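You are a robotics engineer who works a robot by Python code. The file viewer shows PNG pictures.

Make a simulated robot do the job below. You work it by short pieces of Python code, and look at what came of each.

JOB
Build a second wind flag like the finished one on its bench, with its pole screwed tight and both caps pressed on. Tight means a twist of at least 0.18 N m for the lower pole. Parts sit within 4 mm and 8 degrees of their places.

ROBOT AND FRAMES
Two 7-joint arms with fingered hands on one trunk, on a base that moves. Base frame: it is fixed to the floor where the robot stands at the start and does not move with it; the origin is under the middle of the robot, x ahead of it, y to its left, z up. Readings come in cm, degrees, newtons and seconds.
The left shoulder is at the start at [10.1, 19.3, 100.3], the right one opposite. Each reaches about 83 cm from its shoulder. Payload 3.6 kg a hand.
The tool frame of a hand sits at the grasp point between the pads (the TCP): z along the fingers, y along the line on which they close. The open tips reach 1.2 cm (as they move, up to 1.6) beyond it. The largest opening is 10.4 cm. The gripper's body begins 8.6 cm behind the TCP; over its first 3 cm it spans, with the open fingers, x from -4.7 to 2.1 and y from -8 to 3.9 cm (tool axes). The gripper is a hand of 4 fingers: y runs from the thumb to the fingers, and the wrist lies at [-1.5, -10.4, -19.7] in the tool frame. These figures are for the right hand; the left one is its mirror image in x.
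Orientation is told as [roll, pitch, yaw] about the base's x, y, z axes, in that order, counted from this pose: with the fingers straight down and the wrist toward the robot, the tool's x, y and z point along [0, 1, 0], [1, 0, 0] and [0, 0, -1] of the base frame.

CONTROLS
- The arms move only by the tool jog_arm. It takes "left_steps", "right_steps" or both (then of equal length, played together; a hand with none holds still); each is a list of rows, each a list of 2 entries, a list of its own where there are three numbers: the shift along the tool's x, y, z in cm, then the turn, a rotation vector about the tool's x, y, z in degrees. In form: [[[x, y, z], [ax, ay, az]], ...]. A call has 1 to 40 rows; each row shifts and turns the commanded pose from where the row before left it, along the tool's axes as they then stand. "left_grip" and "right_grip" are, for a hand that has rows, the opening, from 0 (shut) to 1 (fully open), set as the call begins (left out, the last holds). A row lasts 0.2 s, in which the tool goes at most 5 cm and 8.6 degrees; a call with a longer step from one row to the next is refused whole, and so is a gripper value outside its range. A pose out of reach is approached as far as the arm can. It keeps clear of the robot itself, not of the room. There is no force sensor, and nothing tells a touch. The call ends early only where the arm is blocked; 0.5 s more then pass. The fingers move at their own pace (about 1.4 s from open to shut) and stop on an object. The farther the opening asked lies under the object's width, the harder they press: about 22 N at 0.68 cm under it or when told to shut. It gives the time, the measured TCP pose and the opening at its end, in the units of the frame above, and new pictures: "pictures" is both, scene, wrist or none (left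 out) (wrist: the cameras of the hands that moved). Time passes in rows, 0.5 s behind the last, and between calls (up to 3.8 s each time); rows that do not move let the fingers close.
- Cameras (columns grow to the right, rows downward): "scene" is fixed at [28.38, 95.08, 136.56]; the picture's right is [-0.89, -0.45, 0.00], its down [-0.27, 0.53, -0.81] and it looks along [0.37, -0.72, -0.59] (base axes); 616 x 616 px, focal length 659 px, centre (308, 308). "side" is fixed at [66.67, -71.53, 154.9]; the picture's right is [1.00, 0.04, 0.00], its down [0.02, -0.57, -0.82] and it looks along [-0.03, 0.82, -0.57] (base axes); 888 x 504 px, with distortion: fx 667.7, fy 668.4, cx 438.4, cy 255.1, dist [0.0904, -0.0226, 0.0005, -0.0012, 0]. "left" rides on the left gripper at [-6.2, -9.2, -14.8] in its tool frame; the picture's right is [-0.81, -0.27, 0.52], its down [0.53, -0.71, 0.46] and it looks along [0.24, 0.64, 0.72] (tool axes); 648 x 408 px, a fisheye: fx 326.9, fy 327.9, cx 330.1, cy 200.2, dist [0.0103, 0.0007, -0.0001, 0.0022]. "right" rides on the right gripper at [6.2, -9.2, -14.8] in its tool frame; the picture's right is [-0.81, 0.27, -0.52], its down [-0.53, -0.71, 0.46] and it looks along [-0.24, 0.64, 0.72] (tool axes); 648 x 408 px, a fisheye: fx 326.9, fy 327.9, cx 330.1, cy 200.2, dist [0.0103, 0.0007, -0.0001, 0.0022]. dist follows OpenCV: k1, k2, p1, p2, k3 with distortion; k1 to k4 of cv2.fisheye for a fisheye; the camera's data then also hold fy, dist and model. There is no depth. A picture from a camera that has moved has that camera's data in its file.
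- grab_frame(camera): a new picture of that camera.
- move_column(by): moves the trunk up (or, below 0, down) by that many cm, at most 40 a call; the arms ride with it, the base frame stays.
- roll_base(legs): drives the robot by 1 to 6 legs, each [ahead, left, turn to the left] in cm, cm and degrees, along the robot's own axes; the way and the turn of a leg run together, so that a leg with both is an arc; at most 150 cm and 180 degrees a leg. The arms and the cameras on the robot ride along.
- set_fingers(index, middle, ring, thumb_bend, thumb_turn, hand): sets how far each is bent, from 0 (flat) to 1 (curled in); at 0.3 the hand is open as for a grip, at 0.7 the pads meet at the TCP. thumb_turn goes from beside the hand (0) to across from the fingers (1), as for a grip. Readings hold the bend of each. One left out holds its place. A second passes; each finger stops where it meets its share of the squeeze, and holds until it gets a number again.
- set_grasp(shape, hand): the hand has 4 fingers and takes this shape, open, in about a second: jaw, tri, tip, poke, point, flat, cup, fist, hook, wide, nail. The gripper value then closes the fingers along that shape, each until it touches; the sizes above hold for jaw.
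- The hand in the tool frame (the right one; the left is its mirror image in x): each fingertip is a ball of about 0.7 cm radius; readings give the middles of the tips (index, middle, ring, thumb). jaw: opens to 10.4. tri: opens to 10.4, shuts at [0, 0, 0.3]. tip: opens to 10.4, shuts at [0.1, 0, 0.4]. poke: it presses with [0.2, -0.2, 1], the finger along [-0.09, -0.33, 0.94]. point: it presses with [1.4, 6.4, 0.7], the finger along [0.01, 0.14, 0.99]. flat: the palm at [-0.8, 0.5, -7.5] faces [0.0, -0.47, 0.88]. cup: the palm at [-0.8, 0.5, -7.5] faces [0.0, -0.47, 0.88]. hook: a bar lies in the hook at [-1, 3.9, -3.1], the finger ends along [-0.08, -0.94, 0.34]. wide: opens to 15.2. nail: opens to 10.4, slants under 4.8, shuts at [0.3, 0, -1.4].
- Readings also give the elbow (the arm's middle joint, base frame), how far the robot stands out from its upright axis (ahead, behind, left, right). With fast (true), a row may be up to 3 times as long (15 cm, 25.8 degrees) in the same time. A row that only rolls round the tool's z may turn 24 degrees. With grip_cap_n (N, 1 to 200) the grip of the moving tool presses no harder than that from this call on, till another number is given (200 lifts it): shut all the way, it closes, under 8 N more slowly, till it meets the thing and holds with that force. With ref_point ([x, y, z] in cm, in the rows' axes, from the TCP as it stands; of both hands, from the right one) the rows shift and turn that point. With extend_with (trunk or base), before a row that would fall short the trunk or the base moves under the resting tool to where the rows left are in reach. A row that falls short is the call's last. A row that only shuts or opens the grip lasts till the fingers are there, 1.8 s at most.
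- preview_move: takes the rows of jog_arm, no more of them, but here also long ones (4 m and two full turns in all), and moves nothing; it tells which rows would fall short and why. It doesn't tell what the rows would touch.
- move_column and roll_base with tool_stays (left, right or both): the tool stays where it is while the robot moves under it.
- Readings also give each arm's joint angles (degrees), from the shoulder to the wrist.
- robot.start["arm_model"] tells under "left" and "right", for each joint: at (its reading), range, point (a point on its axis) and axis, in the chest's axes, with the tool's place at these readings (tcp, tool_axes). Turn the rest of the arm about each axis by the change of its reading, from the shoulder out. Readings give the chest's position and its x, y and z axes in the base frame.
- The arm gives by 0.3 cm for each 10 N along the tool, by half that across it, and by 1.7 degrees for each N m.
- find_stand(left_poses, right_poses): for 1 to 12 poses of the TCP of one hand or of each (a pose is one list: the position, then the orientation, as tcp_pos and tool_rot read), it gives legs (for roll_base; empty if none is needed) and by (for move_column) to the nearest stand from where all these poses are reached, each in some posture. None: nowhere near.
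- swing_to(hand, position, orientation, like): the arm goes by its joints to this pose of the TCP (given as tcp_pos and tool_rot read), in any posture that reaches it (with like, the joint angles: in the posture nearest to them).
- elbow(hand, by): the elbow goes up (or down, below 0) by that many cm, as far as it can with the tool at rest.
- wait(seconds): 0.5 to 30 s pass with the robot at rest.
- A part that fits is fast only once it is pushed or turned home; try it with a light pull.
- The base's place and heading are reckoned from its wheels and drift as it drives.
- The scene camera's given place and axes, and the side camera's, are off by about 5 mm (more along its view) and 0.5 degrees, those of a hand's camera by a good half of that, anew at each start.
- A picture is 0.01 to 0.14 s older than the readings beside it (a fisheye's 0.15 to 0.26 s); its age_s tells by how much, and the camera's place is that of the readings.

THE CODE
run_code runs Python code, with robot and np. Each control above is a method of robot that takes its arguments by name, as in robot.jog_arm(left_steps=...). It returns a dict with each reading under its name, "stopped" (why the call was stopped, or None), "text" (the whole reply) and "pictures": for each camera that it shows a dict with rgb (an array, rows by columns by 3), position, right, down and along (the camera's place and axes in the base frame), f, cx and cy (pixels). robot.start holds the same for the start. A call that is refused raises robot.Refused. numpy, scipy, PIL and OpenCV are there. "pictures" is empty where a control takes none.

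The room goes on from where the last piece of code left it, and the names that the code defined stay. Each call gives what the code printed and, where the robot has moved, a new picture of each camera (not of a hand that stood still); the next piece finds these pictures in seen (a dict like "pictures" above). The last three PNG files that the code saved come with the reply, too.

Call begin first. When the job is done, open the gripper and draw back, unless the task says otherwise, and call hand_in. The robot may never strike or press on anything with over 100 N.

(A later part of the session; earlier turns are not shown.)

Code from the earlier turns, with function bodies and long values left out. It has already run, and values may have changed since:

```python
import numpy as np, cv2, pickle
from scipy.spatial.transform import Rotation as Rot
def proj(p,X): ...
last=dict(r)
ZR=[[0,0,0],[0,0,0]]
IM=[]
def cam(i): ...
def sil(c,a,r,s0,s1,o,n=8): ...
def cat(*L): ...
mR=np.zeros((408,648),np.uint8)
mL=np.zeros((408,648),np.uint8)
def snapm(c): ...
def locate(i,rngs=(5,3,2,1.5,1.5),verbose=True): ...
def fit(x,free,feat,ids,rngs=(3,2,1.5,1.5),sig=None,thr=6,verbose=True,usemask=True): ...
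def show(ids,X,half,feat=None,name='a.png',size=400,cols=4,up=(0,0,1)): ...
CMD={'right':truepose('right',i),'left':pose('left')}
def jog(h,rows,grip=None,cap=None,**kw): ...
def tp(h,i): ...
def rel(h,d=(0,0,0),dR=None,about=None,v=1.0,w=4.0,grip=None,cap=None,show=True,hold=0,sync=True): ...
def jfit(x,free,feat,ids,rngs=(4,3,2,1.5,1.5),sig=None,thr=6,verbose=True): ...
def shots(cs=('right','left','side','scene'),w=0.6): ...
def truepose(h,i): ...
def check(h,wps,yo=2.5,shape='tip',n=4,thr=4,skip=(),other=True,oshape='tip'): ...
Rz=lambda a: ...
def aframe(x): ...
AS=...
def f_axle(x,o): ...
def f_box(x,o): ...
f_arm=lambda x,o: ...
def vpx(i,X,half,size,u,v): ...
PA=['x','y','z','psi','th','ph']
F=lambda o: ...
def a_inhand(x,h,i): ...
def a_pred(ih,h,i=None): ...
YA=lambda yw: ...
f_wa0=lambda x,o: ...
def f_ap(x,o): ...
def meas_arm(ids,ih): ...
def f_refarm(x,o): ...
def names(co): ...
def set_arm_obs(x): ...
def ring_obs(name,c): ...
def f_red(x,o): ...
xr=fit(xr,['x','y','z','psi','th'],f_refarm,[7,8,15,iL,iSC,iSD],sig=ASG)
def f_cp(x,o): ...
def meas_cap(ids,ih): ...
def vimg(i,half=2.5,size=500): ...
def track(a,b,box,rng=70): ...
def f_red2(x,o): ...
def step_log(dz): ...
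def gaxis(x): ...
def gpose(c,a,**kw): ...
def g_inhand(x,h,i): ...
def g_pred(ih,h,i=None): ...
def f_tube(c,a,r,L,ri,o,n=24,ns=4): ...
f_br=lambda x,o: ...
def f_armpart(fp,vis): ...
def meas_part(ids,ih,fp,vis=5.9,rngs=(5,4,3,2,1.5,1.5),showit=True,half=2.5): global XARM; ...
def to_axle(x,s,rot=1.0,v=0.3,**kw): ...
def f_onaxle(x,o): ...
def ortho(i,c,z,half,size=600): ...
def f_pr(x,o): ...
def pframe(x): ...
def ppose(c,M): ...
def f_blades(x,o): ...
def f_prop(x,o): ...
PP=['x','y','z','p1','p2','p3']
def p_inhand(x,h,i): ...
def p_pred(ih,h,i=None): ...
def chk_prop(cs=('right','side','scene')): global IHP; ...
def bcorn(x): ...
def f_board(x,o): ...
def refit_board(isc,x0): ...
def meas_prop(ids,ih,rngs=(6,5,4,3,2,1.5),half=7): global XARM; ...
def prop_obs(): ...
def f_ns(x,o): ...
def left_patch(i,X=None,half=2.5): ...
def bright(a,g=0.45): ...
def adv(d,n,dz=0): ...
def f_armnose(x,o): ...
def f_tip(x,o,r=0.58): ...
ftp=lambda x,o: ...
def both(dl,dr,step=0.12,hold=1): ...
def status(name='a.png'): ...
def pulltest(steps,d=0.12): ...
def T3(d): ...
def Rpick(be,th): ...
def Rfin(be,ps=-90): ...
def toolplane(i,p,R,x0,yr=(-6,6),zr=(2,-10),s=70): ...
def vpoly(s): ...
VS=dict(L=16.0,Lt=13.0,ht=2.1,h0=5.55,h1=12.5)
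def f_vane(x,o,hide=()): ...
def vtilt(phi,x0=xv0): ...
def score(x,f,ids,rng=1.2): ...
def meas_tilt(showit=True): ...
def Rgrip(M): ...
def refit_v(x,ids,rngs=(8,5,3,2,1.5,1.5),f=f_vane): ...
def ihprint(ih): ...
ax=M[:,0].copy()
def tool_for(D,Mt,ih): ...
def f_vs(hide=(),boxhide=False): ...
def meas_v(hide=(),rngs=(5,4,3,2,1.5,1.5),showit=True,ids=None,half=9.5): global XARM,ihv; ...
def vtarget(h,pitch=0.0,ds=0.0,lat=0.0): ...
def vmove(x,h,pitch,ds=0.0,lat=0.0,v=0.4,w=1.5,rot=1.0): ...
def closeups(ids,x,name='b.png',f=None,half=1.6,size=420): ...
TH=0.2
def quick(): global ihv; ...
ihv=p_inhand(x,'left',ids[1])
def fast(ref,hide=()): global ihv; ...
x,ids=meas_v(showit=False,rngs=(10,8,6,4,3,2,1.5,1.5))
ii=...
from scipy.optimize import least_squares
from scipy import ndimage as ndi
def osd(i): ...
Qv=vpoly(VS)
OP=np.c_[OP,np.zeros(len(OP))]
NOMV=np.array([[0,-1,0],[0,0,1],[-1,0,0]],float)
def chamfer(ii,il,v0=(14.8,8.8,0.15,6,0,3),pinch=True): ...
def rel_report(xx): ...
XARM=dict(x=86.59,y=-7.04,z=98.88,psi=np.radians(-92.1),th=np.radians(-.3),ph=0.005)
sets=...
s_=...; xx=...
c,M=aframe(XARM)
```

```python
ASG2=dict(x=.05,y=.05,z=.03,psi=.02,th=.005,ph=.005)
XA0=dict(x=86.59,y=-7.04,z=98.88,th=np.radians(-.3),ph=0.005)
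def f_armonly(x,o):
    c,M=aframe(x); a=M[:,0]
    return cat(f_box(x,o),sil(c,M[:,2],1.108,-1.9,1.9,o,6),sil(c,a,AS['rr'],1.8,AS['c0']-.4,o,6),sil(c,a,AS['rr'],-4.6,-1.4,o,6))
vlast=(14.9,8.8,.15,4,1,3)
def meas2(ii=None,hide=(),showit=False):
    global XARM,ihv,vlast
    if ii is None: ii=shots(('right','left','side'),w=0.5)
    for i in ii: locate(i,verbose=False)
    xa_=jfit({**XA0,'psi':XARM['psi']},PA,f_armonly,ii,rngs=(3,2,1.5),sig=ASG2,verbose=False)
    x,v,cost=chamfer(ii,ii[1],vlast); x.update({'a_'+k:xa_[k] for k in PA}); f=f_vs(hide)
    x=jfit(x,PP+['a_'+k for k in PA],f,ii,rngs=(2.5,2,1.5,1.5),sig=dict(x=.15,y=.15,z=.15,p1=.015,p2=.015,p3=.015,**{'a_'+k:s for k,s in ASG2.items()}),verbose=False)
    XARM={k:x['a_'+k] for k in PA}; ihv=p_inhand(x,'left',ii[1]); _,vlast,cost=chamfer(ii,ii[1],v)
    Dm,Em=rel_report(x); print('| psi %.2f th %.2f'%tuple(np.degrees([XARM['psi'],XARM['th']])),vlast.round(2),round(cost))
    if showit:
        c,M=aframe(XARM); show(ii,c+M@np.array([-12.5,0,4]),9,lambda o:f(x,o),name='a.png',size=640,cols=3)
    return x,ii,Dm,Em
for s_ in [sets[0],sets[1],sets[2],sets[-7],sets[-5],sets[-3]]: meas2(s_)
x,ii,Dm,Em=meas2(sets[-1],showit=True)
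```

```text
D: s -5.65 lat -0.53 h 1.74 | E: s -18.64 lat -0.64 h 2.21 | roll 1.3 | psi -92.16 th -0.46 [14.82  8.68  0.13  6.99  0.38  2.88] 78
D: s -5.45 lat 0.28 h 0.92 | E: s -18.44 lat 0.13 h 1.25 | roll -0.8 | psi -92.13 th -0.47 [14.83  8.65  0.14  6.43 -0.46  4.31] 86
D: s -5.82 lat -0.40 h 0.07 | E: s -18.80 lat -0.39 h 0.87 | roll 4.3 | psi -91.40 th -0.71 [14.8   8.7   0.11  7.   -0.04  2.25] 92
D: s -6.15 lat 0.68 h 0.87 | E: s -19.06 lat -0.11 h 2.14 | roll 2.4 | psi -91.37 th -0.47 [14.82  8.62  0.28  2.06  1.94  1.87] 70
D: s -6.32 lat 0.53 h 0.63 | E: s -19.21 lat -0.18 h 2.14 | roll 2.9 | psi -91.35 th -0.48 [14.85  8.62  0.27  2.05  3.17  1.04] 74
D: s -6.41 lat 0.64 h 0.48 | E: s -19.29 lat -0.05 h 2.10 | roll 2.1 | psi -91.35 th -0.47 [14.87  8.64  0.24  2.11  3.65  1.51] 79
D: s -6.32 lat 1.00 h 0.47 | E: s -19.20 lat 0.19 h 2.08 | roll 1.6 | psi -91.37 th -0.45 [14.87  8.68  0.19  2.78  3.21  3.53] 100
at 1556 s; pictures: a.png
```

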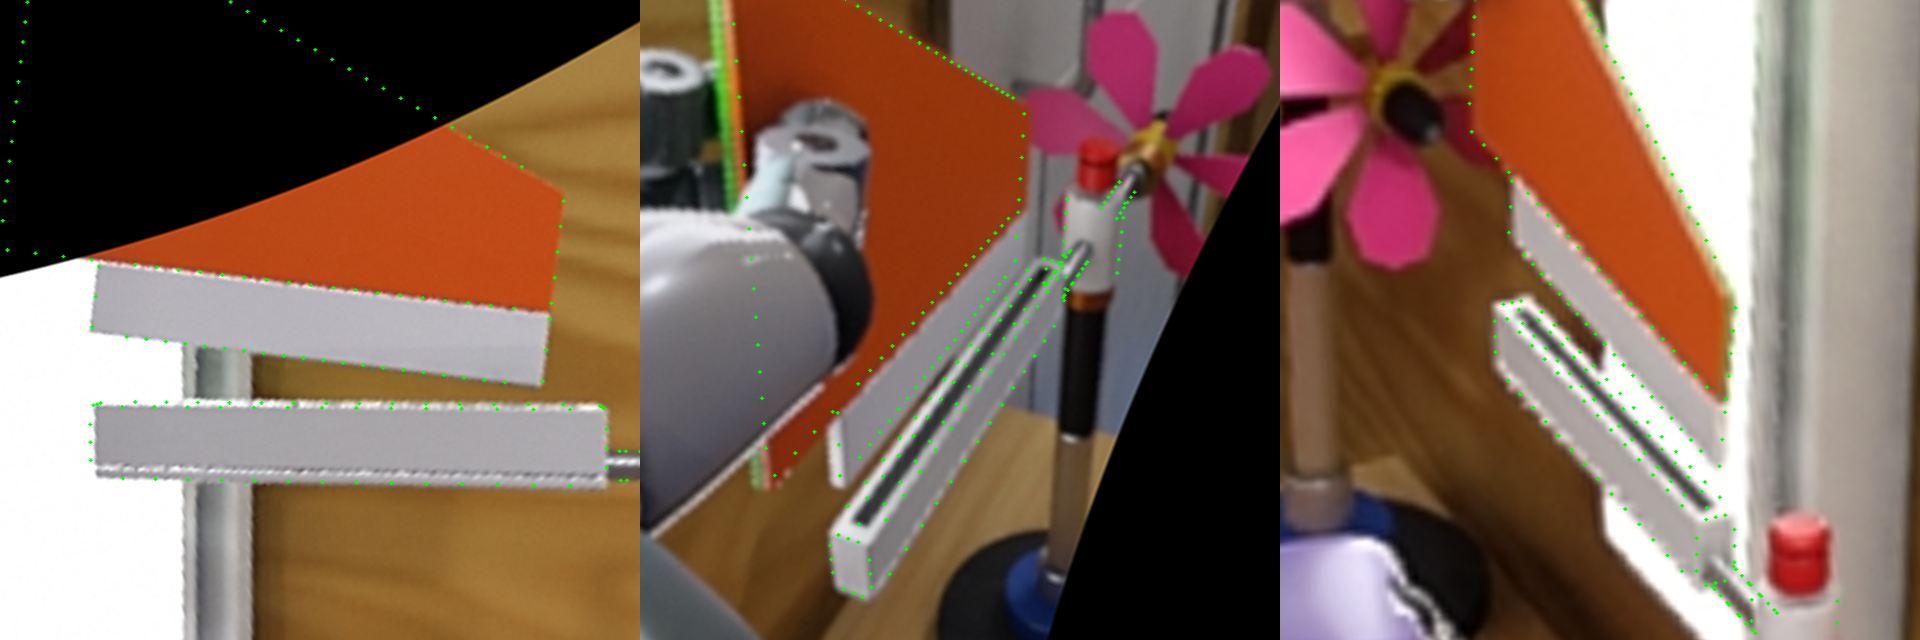

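```python
def vmove(x,h,pitch,ds=0.0,lat=0.0,v=0.4,w=1.5,rot=1.0,hold=1):
    cv,Mv=pframe(x); D,Mt=vtarget(h,pitch,ds,lat); dR=Rot.from_rotvec(rot*Rot.from_matrix(Mt@Mv.T).as_rotvec()).as_matrix()
    Dm=cv+Mv[:,2]*TH; Dt=D+Mt[:,2]*TH
    rel('left',Dt-Dm,dR,about=Dm,v=v,w=w,show=False,sync=False,hold=hold)
def snap3(): return [snapm(k) for k in ('right','left','side')]
x,ii,Dm,Em=meas2(snap3())
vmove(x,0.7,4.0,ds=-0.5)
for k in range(5):
    x,ii,Dm,Em=meas2(snap3())
    vmove(x,0.55,4.0,ds=-0.5,rot=0.3)
x,ii,Dm,Em=meas2(snap3(),showit=True); print(last['time'] if 'time' in last else '')
```

```text
D: s -6.41 lat 0.94 h 0.48 | E: s -19.30 lat 0.40 h 2.08 | roll -0.8 | psi -91.29 th -0.43 [14.88  8.67  0.16  3.19  3.53  4.2 ] 83
D: s -5.80 lat 0.00 h 1.01 | E: s -18.78 lat 0.21 h 1.72 | roll -1.2 | psi -91.41 th -0.57 [14.82  8.67  0.23  4.37  2.21  5.78] 103
D: s -5.84 lat -0.11 h 0.77 | E: s -18.82 lat 0.10 h 1.41 | roll -0.6 | psi -91.30 th -0.55 [14.9   8.7   0.19  4.25  2.13  5.81] 86
D: s -5.89 lat -0.17 h 0.68 | E: s -18.88 lat 0.10 h 1.33 | roll -0.4 | psi -91.28 th -0.47 [14.86  8.68  0.21  4.46  2.26  5.84] 92
D: s -6.10 lat 0.14 h 0.39 | E: s -19.08 lat 0.22 h 1.18 | roll -0.3 | psi -91.28 th -0.45 [14.88  8.68  0.17  4.56  2.21  6.44] 87
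D: s -5.90 lat 0.00 h 0.50 | E: s -18.87 lat 0.07 h 1.38 | roll -0.5 | psi -91.34 th -0.55 [14.87  8.69  0.19  4.66  2.11  6.91] 87
D: s -5.90 lat 0.04 h 0.50 | E: s -18.87 lat 0.10 h 1.36 | roll -0.3 | psi -91.31 th -0.48 [14.87  8.69  0.2   4.51  2.07  6.88] 82
at 1561 s; pictures: scene, left, side, a.png
```

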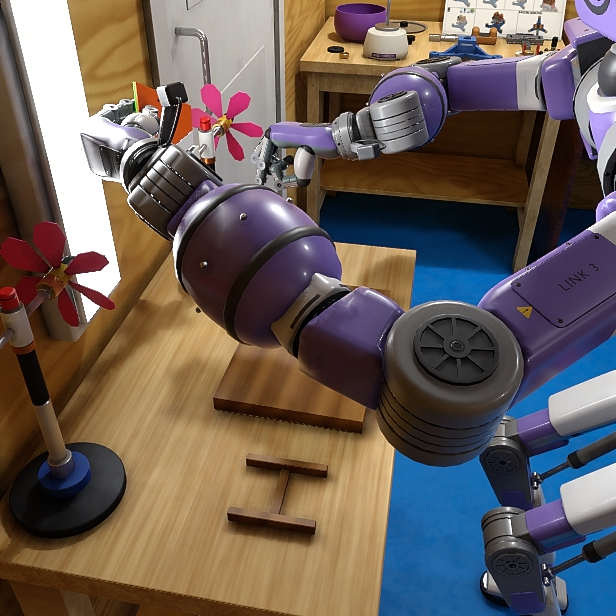

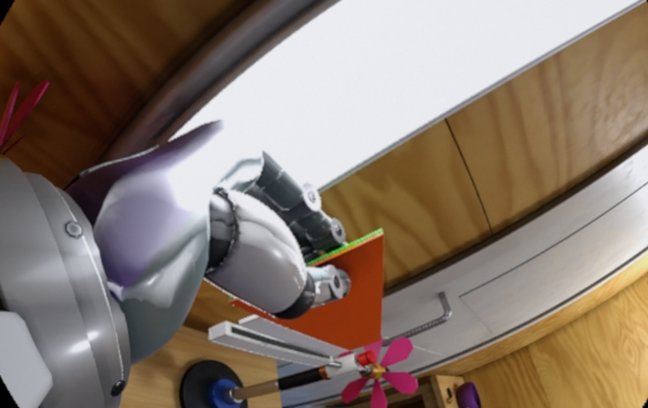

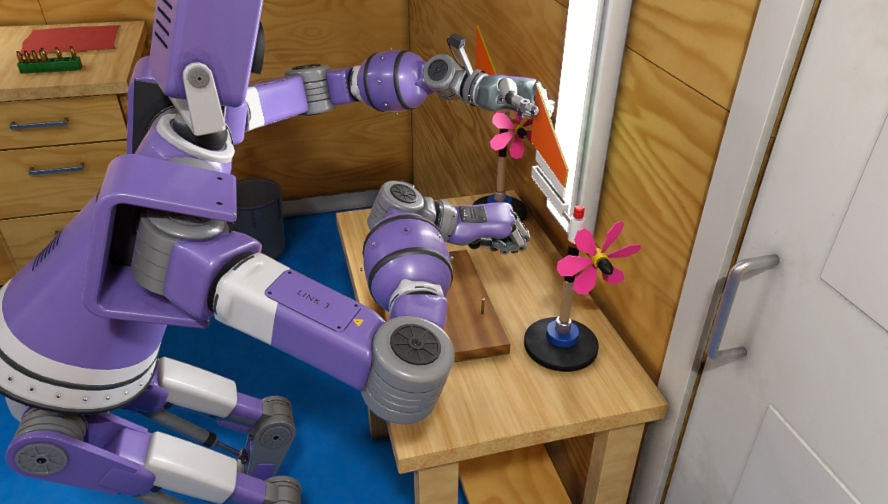

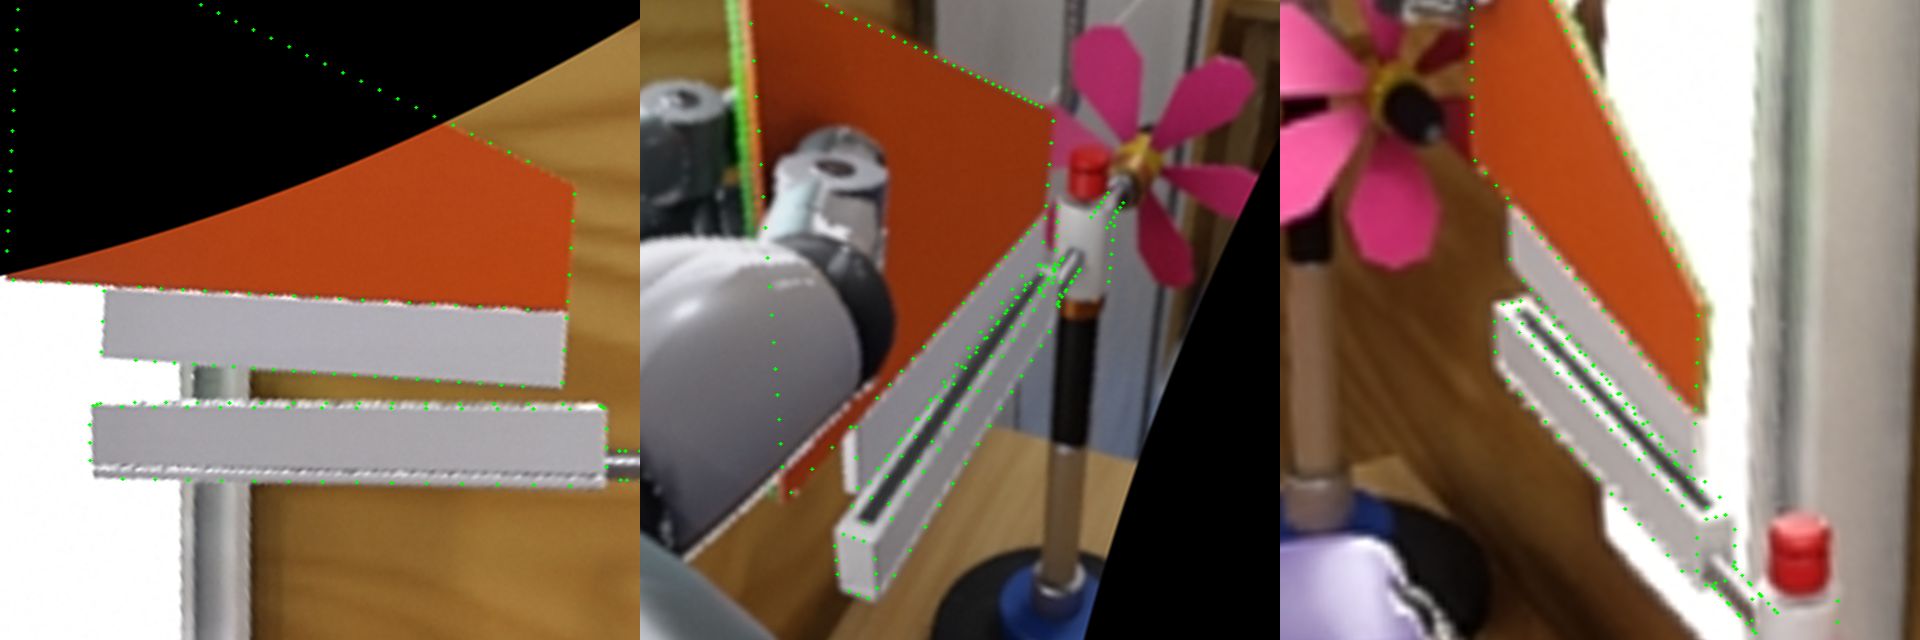

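```python
vmove(x,0.18,4.0,ds=-0.45,rot=0.0,v=0.2)
for k in range(4):
    x,ii,Dm,Em=meas2(snap3())
    if abs(Dm[1])<0.04 and Dm[2]-AS['bt']<0.25: break
    vmove(x,0.15,4.0,ds=-0.45,rot=0.0,v=0.2)
else:
    x,ii,Dm,Em=meas2(snap3())
if abs(Dm[1])<0.06:
    vmove(x,-0.3,4.0,ds=-0.45,rot=0.0,v=0.12)
    x,ii,Dm,Em=meas2(snap3(),hide=(0,))
closeups(ii,x,size=520)
```

```text
D: s -5.91 lat -0.03 h 0.35 | E: s -18.88 lat 0.09 h 1.21 | roll -0.4 | psi -91.33 th -0.56 [14.9   8.68  0.19  4.38  2.26  6.11] 89
D: s -5.88 lat -0.03 h 0.24 | E: s -18.85 lat 0.04 h 1.10 | roll -0.0 | psi -91.37 th -0.56 [14.87  8.67  0.21  4.01  2.21  5.52] 84
D: s -5.93 lat 0.06 h -0.47 | E: s -18.90 lat 0.12 h 0.45 | roll -0.1 | psi -91.43 th -0.63 [14.87  8.68  0.19  4.4   2.15  6.31] 89
at 1564 s; pictures: scene, left, side, b.png
```

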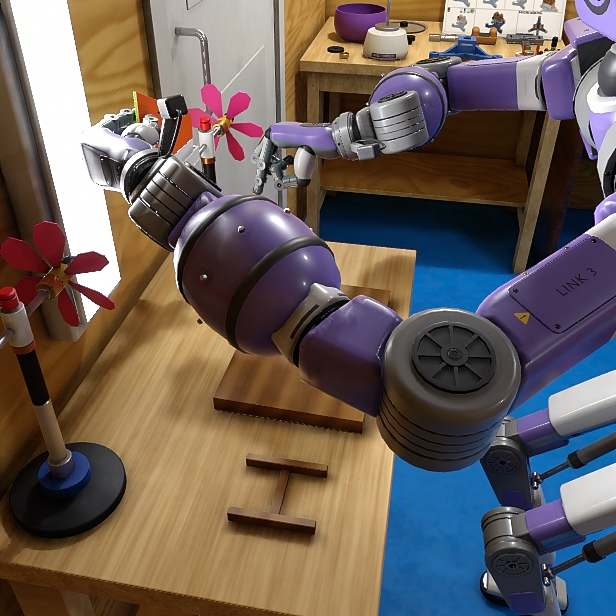

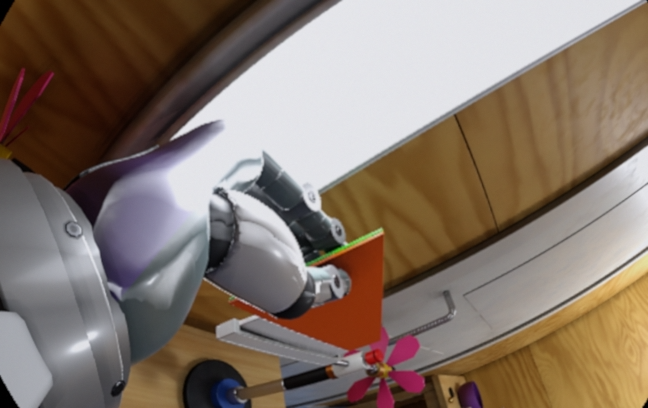

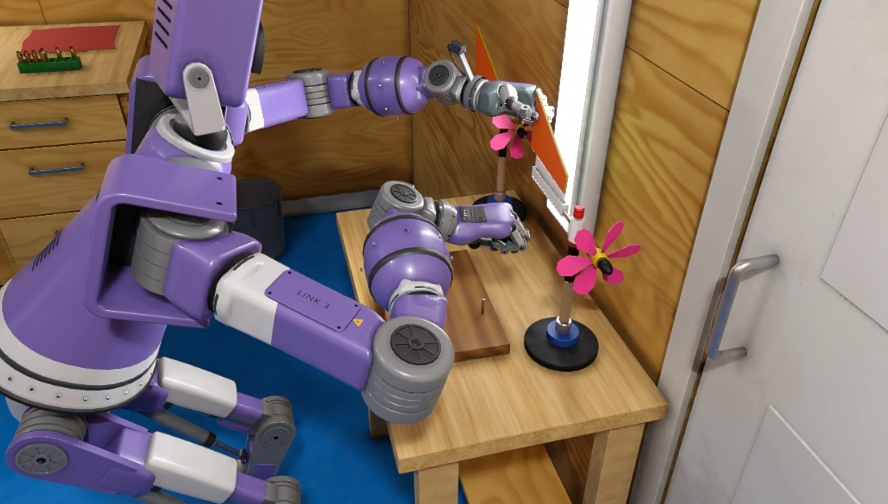

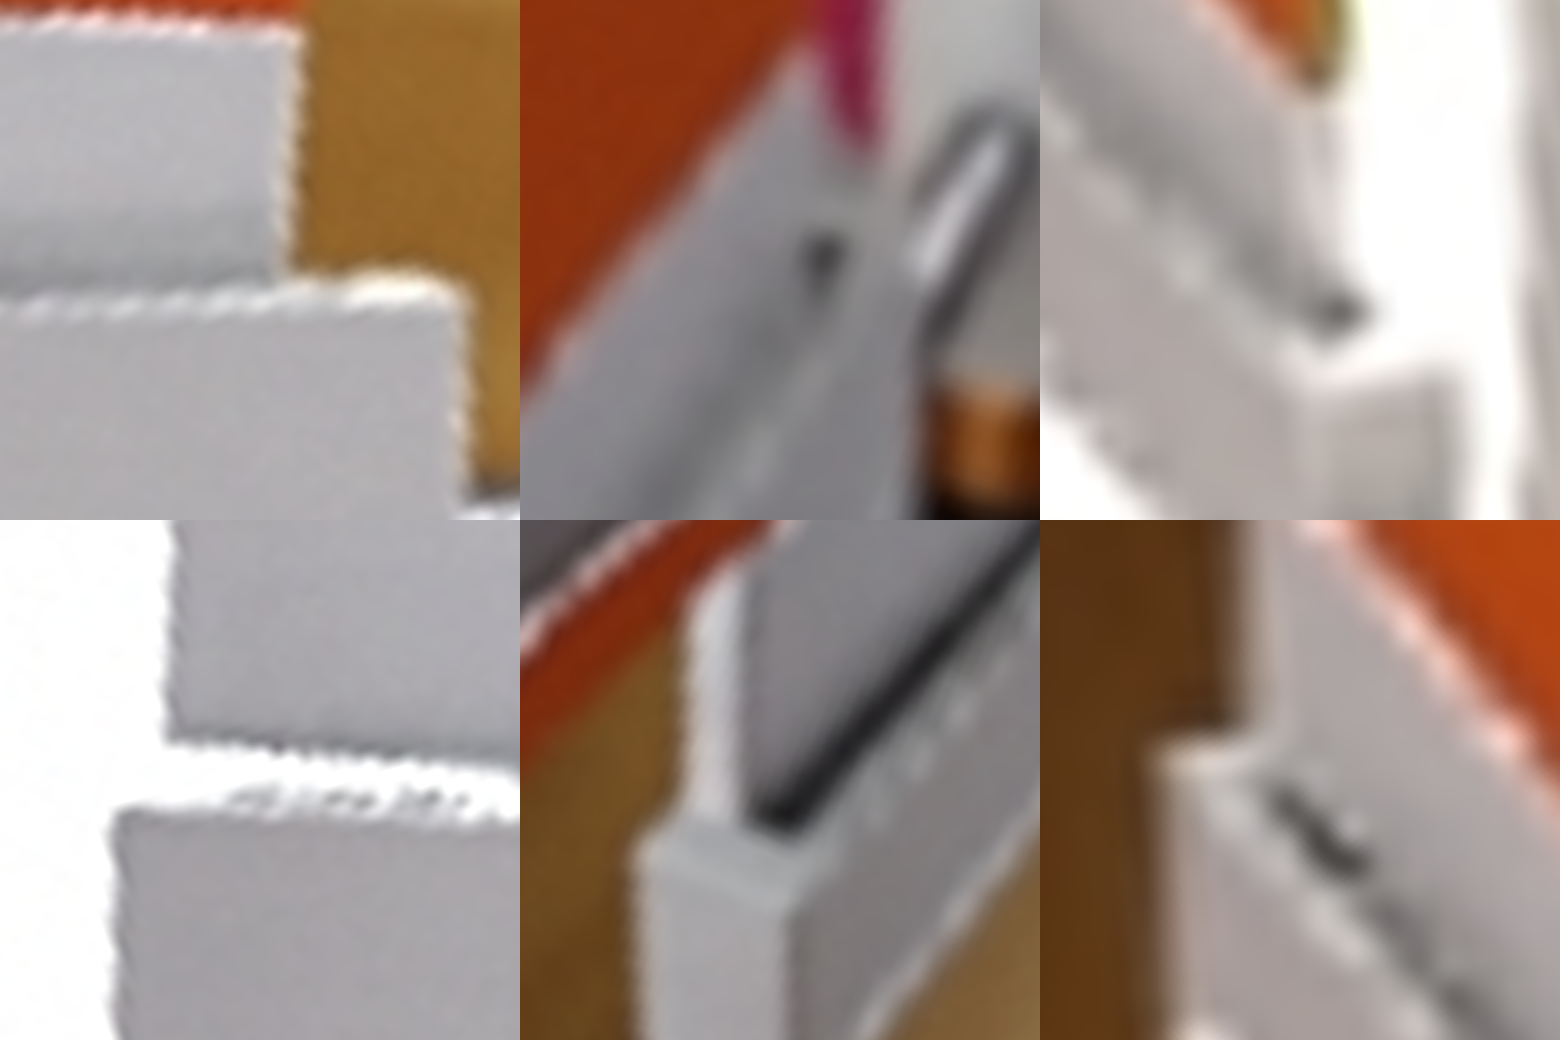

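```python
vmove(x,-0.55,3.6,ds=-0.03,rot=1.0,v=0.12,w=0.5)
x,ii,Dm,Em=meas2(snap3(),hide=(0,))
if Dm[0]<-5.52:
    vmove(x,-0.55,3.6,ds=0.0,rot=0.0,v=0.12,w=0.5); x,ii,Dm,Em=meas2(snap3(),hide=(0,))
closeups(ii,x,size=520)
```

```text
D: s -5.53 lat 0.02 h -0.63 | E: s -18.50 lat 0.02 h 0.15 | roll -0.0 | psi -91.10 th -0.49 [14.91  8.68  0.15  4.61  2.26  6.69] 84
D: s -5.39 lat 0.03 h -0.65 | E: s -18.36 lat 0.10 h 0.19 | roll 0.3 | psi -90.95 th -0.46 [14.93  8.7   0.16  4.57  2.42  6.39] 76
at 1566 s; pictures: scene, left, side, b.png
```

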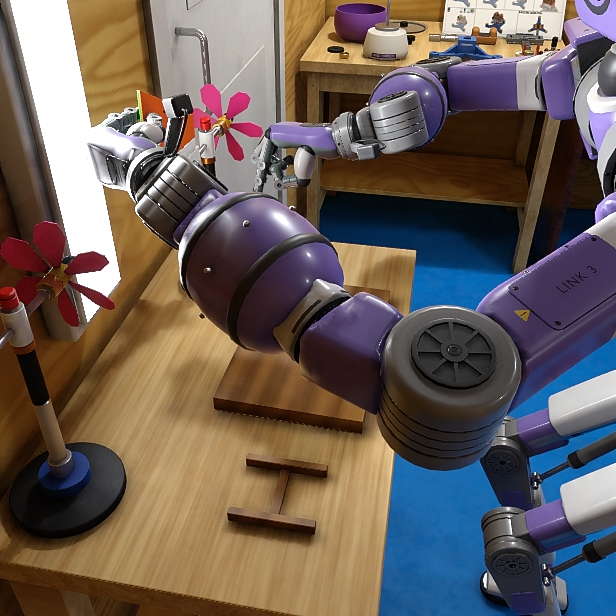

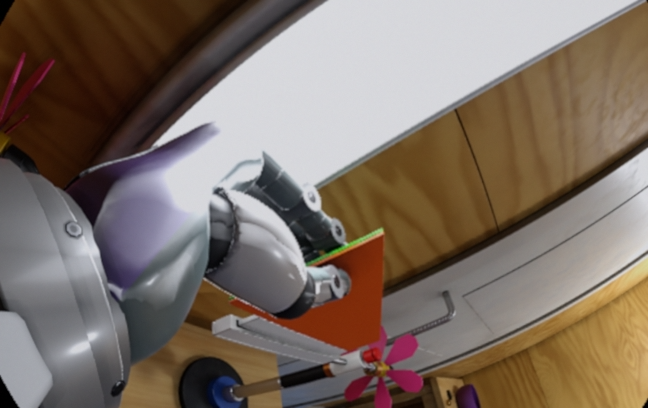

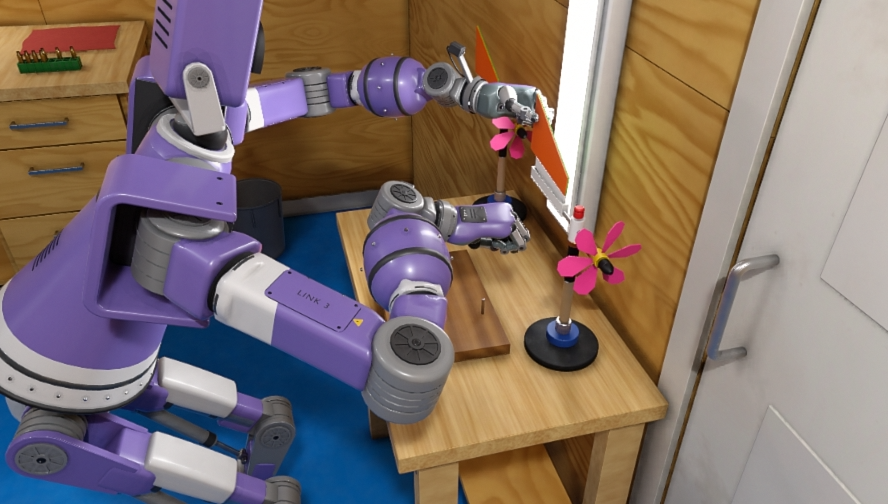

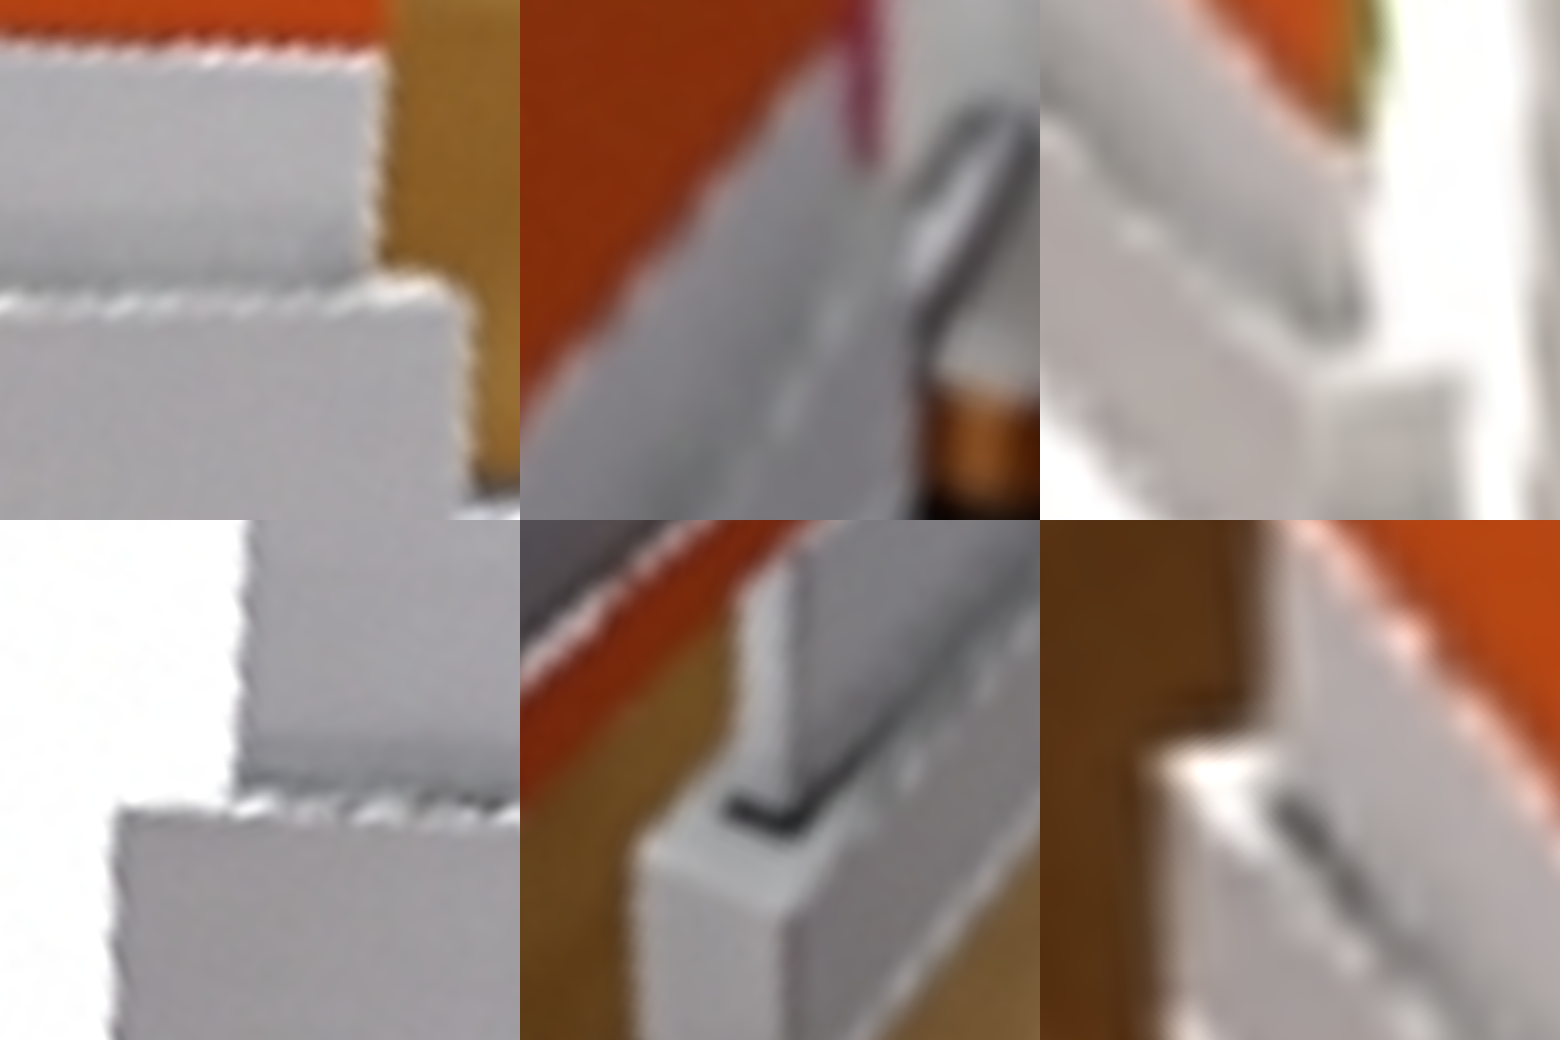

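```python
vmove(x,-0.75,1.8,ds=0.02,rot=1.0,v=0.12,w=0.5)
x,ii,Dm,Em=meas2(snap3(),hide=(0,1,6))
if Em[2]-AS['bt']<-0.15 and XARM['th']>np.radians(-1.0):
    vmove(x,-1.1,0.3,ds=0.0,rot=1.0,v=0.12,w=0.5)
    x,ii,Dm,Em=meas2(snap3(),hide=(0,1,6))
closeups(ii,x,size=520); tp('left',ii[1])
```

```text
D: s -5.41 lat 0.07 h -0.78 | E: s -18.41 lat 0.11 h -0.37 | roll -0.5 | psi -90.83 th -0.53 [14.95  8.68  0.09  5.04  2.44  6.95] 91
D: s -5.50 lat 0.01 h -1.04 | E: s -18.50 lat 0.07 h -0.99 | roll -0.6 | psi -90.71 th -0.51 [14.87  8.69  0.17  4.81  2.15  6.88] 92
left true [ 86.84  13.4  108.02] [-92.24   5.34   3.29] true-cmd [-0.21  0.13 -0.07] [ 0.29 -0.32 -0.28]
at 1570 s; pictures: scene, left, side, b.png
```

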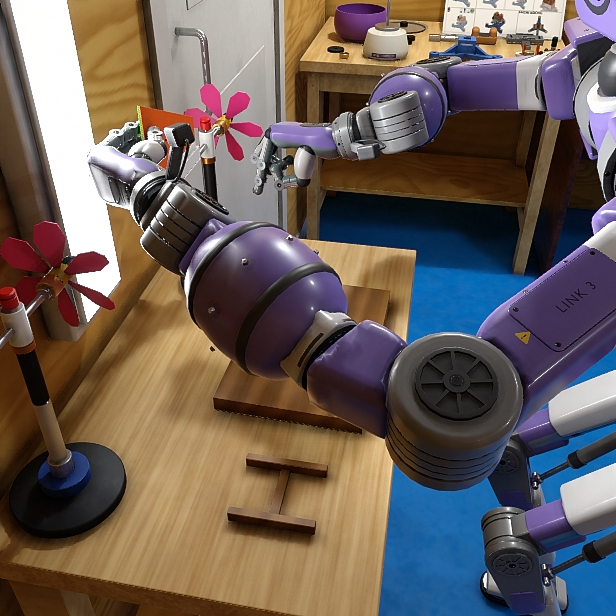

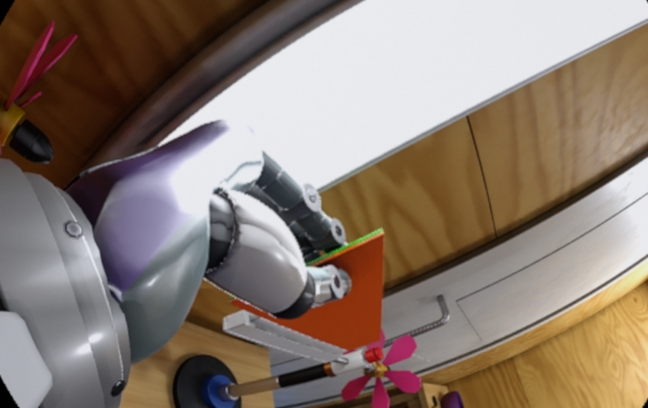

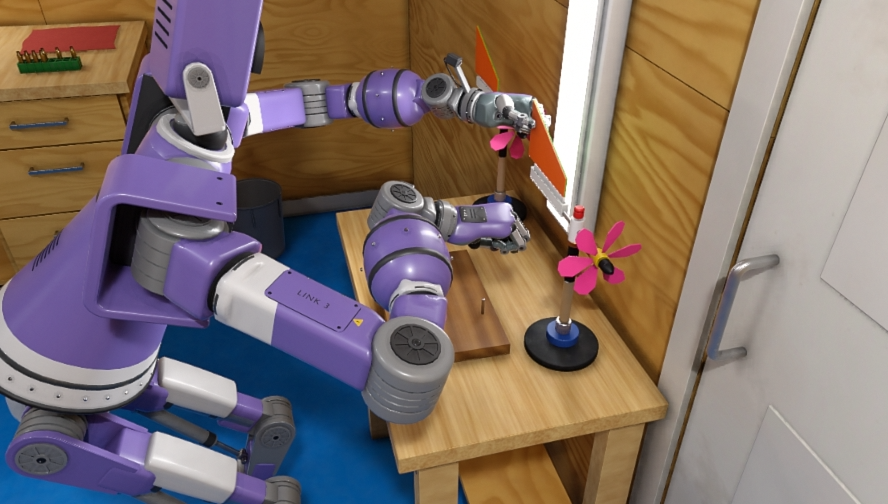

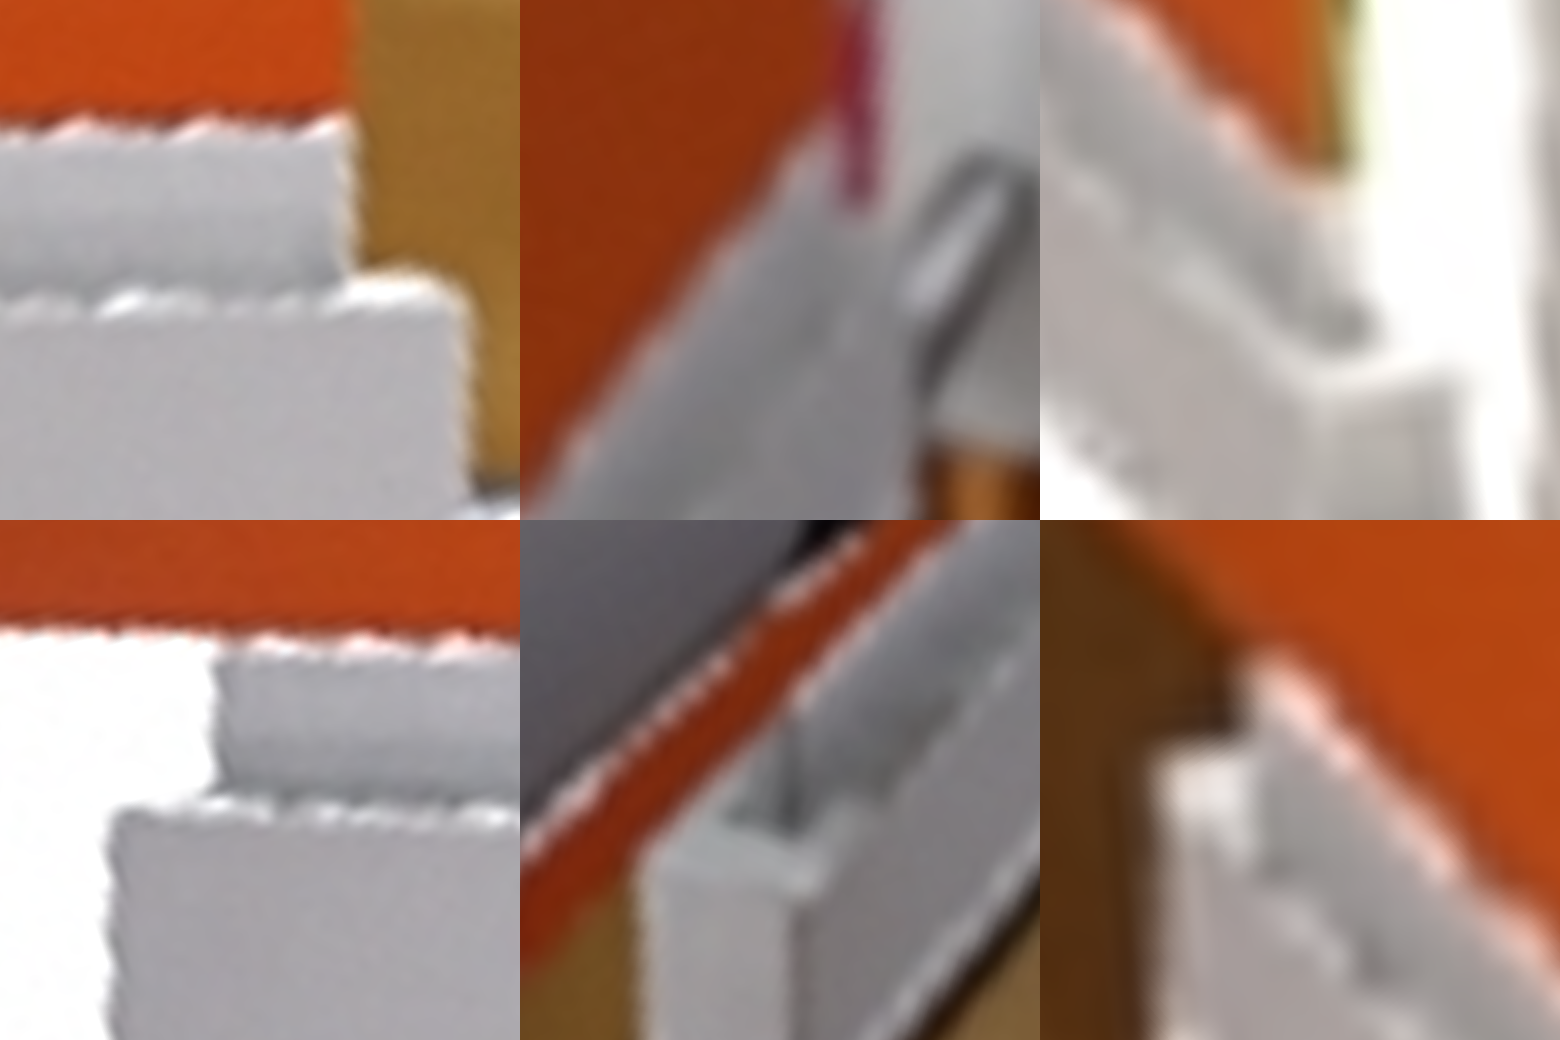

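```python
check('left',[(CMD['left'][0]-np.array([0,0,1.1]),CMD['left'][1])],yo=0.7,shape='tri',thr=5,skip=('vane',))
for k in range(5):
    h0=Dm[2]+Em[2]
    rel('left',np.array([0,0,-0.2])+(ax*0.05 if k==0 else 0),v=0.1,show=False,sync=False,hold=1)
    x,ii,Dm,Em=meas2(snap3(),hide=(0,1,6)); p,R=truepose('left',ii[1]); print('     lag',p-CMD['left'][0])
    if h0-(Dm[2]+Em[2])<0.15 or XARM['th']<np.radians(-1.0): break
closeups(ii,x,size=520)
```

```text
[ 87.05  13.27 106.99] q [ 98.  50. -60.  92. 124. -18.  47.] err 0.00 {'lamp': (3.7, 2), 'tail': (3.9, 13), 'rp1': (4.7, 17), 'rp2': (3.4, 21), 'rp3': (3.4, 21), 'rp4': (4.3, 21), 'refaxle': (4.4, 16)}
D: s -5.47 lat 0.01 h -1.29 | E: s -18.47 lat 0.15 h -1.23 | roll -0.4 | psi -90.36 th -0.51 [14.9   8.68  0.12  4.96  2.29  6.95] 92
     lag [-0.26  0.17 -0.09]
D: s -5.48 lat 0.01 h -1.37 | E: s -18.48 lat 0.15 h -1.32 | roll -0.5 | psi -90.45 th -0.51 [14.88  8.69  0.13  5.09  2.28  7.16] 97
     lag [-0.22  0.17  0.  ]
D: s -5.39 lat -0.00 h -1.64 | E: s -18.39 lat 0.13 h -1.56 | roll -0.6 | psi -90.54 th -0.58 [14.89  8.68  0.12  5.08  2.45  7.08] 83
     lag [-0.23  0.06 -0.06]
D: s -5.43 lat 0.05 h -1.75 | E: s -18.42 lat 0.21 h -1.67 | roll -0.8 | psi -90.39 th -0.83 [14.92  8.7   0.1   5.1   2.15  7.25] 90
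     lag [-0.24  0.17 -0.08]
D: s -5.34 lat 0.14 h -1.90 | E: s -18.33 lat 0.49 h -2.12 | roll -0.7 | psi -89.55 th 0.29 [14.95  8.7   0.07  5.33  2.01  7.37] 97
     lag [-0.24  0.19  0.01]
at 1575 s; pictures: scene, left, side, b.png
```

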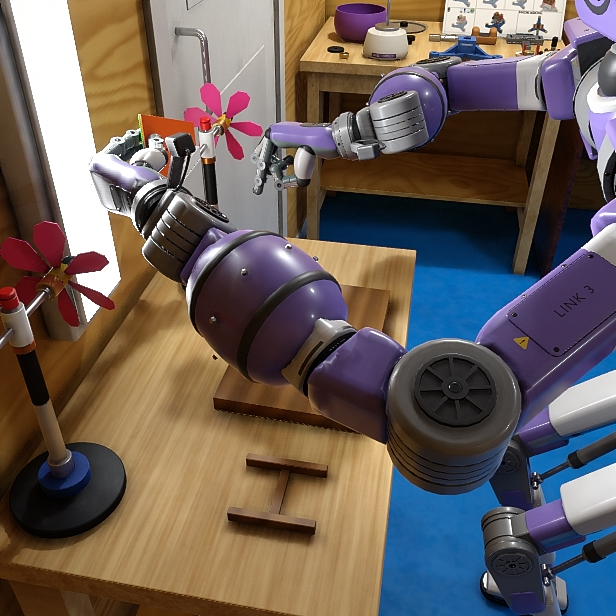

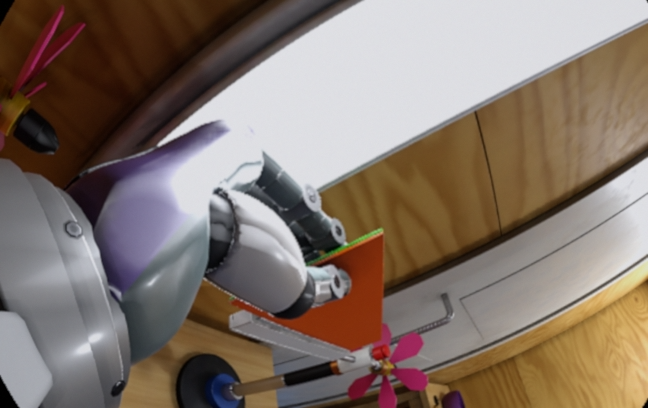

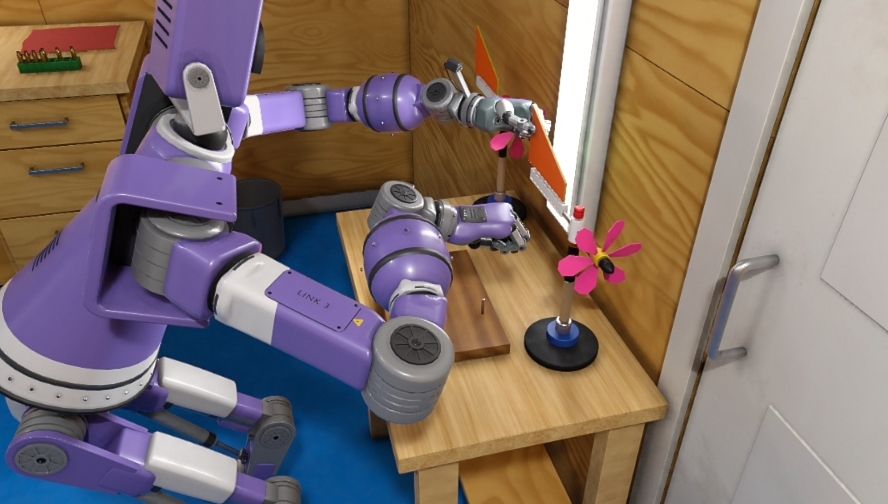

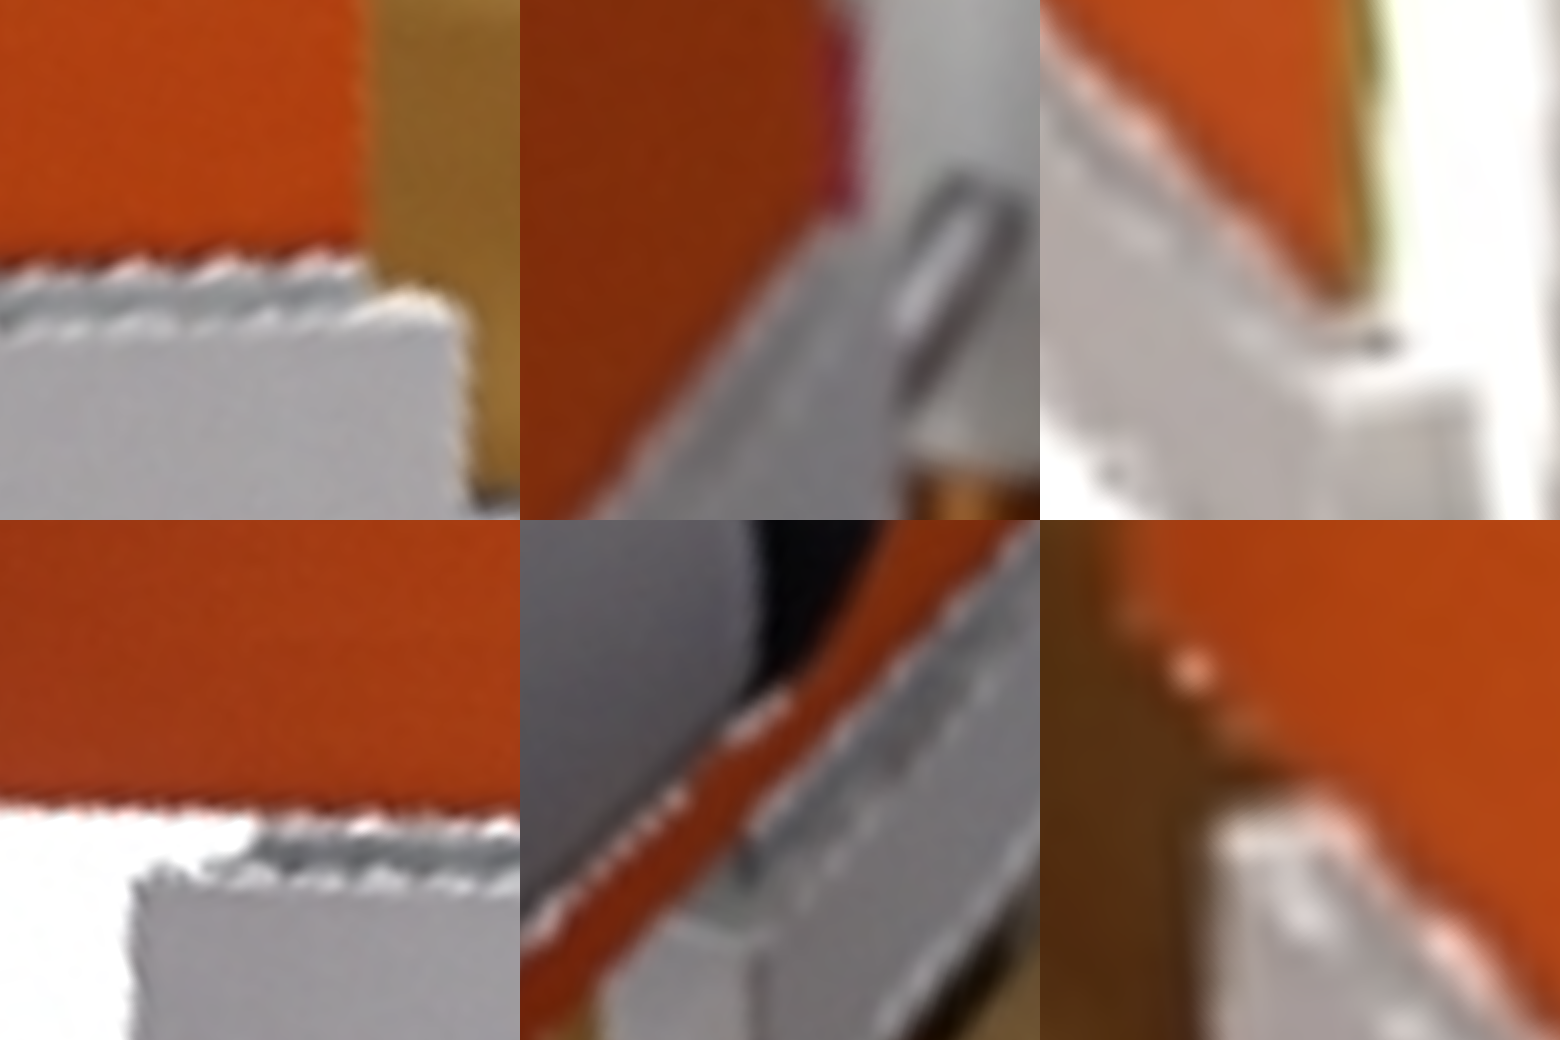

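```python
XARM.update(psi=np.radians(-90.3))
rel('left',(0,0,0.3),v=0.1,show=False,sync=False,hold=1)
x,ii,Dm,Em=meas2(snap3(),hide=(0,1,6))
closeups(ii,x,size=420)
cr,Mr=aframe(xr); print(cr,np.degrees([xr['psi'],xr['th'],xr['ph']]))
tgt=cr+Mr@np.array([-12,0,2.0]); cand=[]
for i in range(len(IM)):
    if IM[i]['cam'] not in('left','right'): continue
    cm=cam(i); uv=np.atleast_2d(proj(cm,np.array([cr+Mr@np.array([s,0,2.0]) for s in (-5,-19)])))
    if ((tgt-cm['position'])@cm['along']>0) and np.all((uv[:,0]>5)&(uv[:,0]<643)&(uv[:,1]>5)&(uv[:,1]<403)):
        m={'right':mR,'left':mL}[IM[i]['cam']]
        if not m[uv[:,1].astype(int),uv[:,0].astype(int)].any(): cand.append((round(float(np.linalg.norm(tgt-cm['position'])),1),i,cm['position'].round()))
cand.sort(key=lambda t:t[0]); print(cand[:10])
show([t[1] for t in cand[:4]],cr+Mr@np.array([-12,0,5]),11,None,name='a.png',size=600,cols=2)
```

```text
D: s -5.43 lat 0.06 h -1.72 | E: s -18.43 lat 0.20 h -1.64 | roll -1.0 | psi -90.66 th -0.73 [14.89  8.7   0.12  5.3   2.07  7.62] 91
[90.85 39.31 98.87] [-90.24  -0.18   0.  ]
[(35.3, 8, array([ 60.,  36., 108.])), (38.5, 7, array([ 61.,  28., 108.])), (39.6, 15, array([ 55.,  35., 107.])), (47.4, 16, array([ 62.,  16., 112.])), (59.7, 943, array([54.,  5., 96.])), (59.7, 946, array([54.,  5., 95.])), (59.7, 947, array([54.,  5., 95.])), (59.7, 950, array([53.,  5., 96.])), (67.1, 677, array([ 79., -14.,  95.])), (67.1, 678, array([ 79., -14.,  95.]))]
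at 1577 s; pictures: scene, side, b.png, a.png
```

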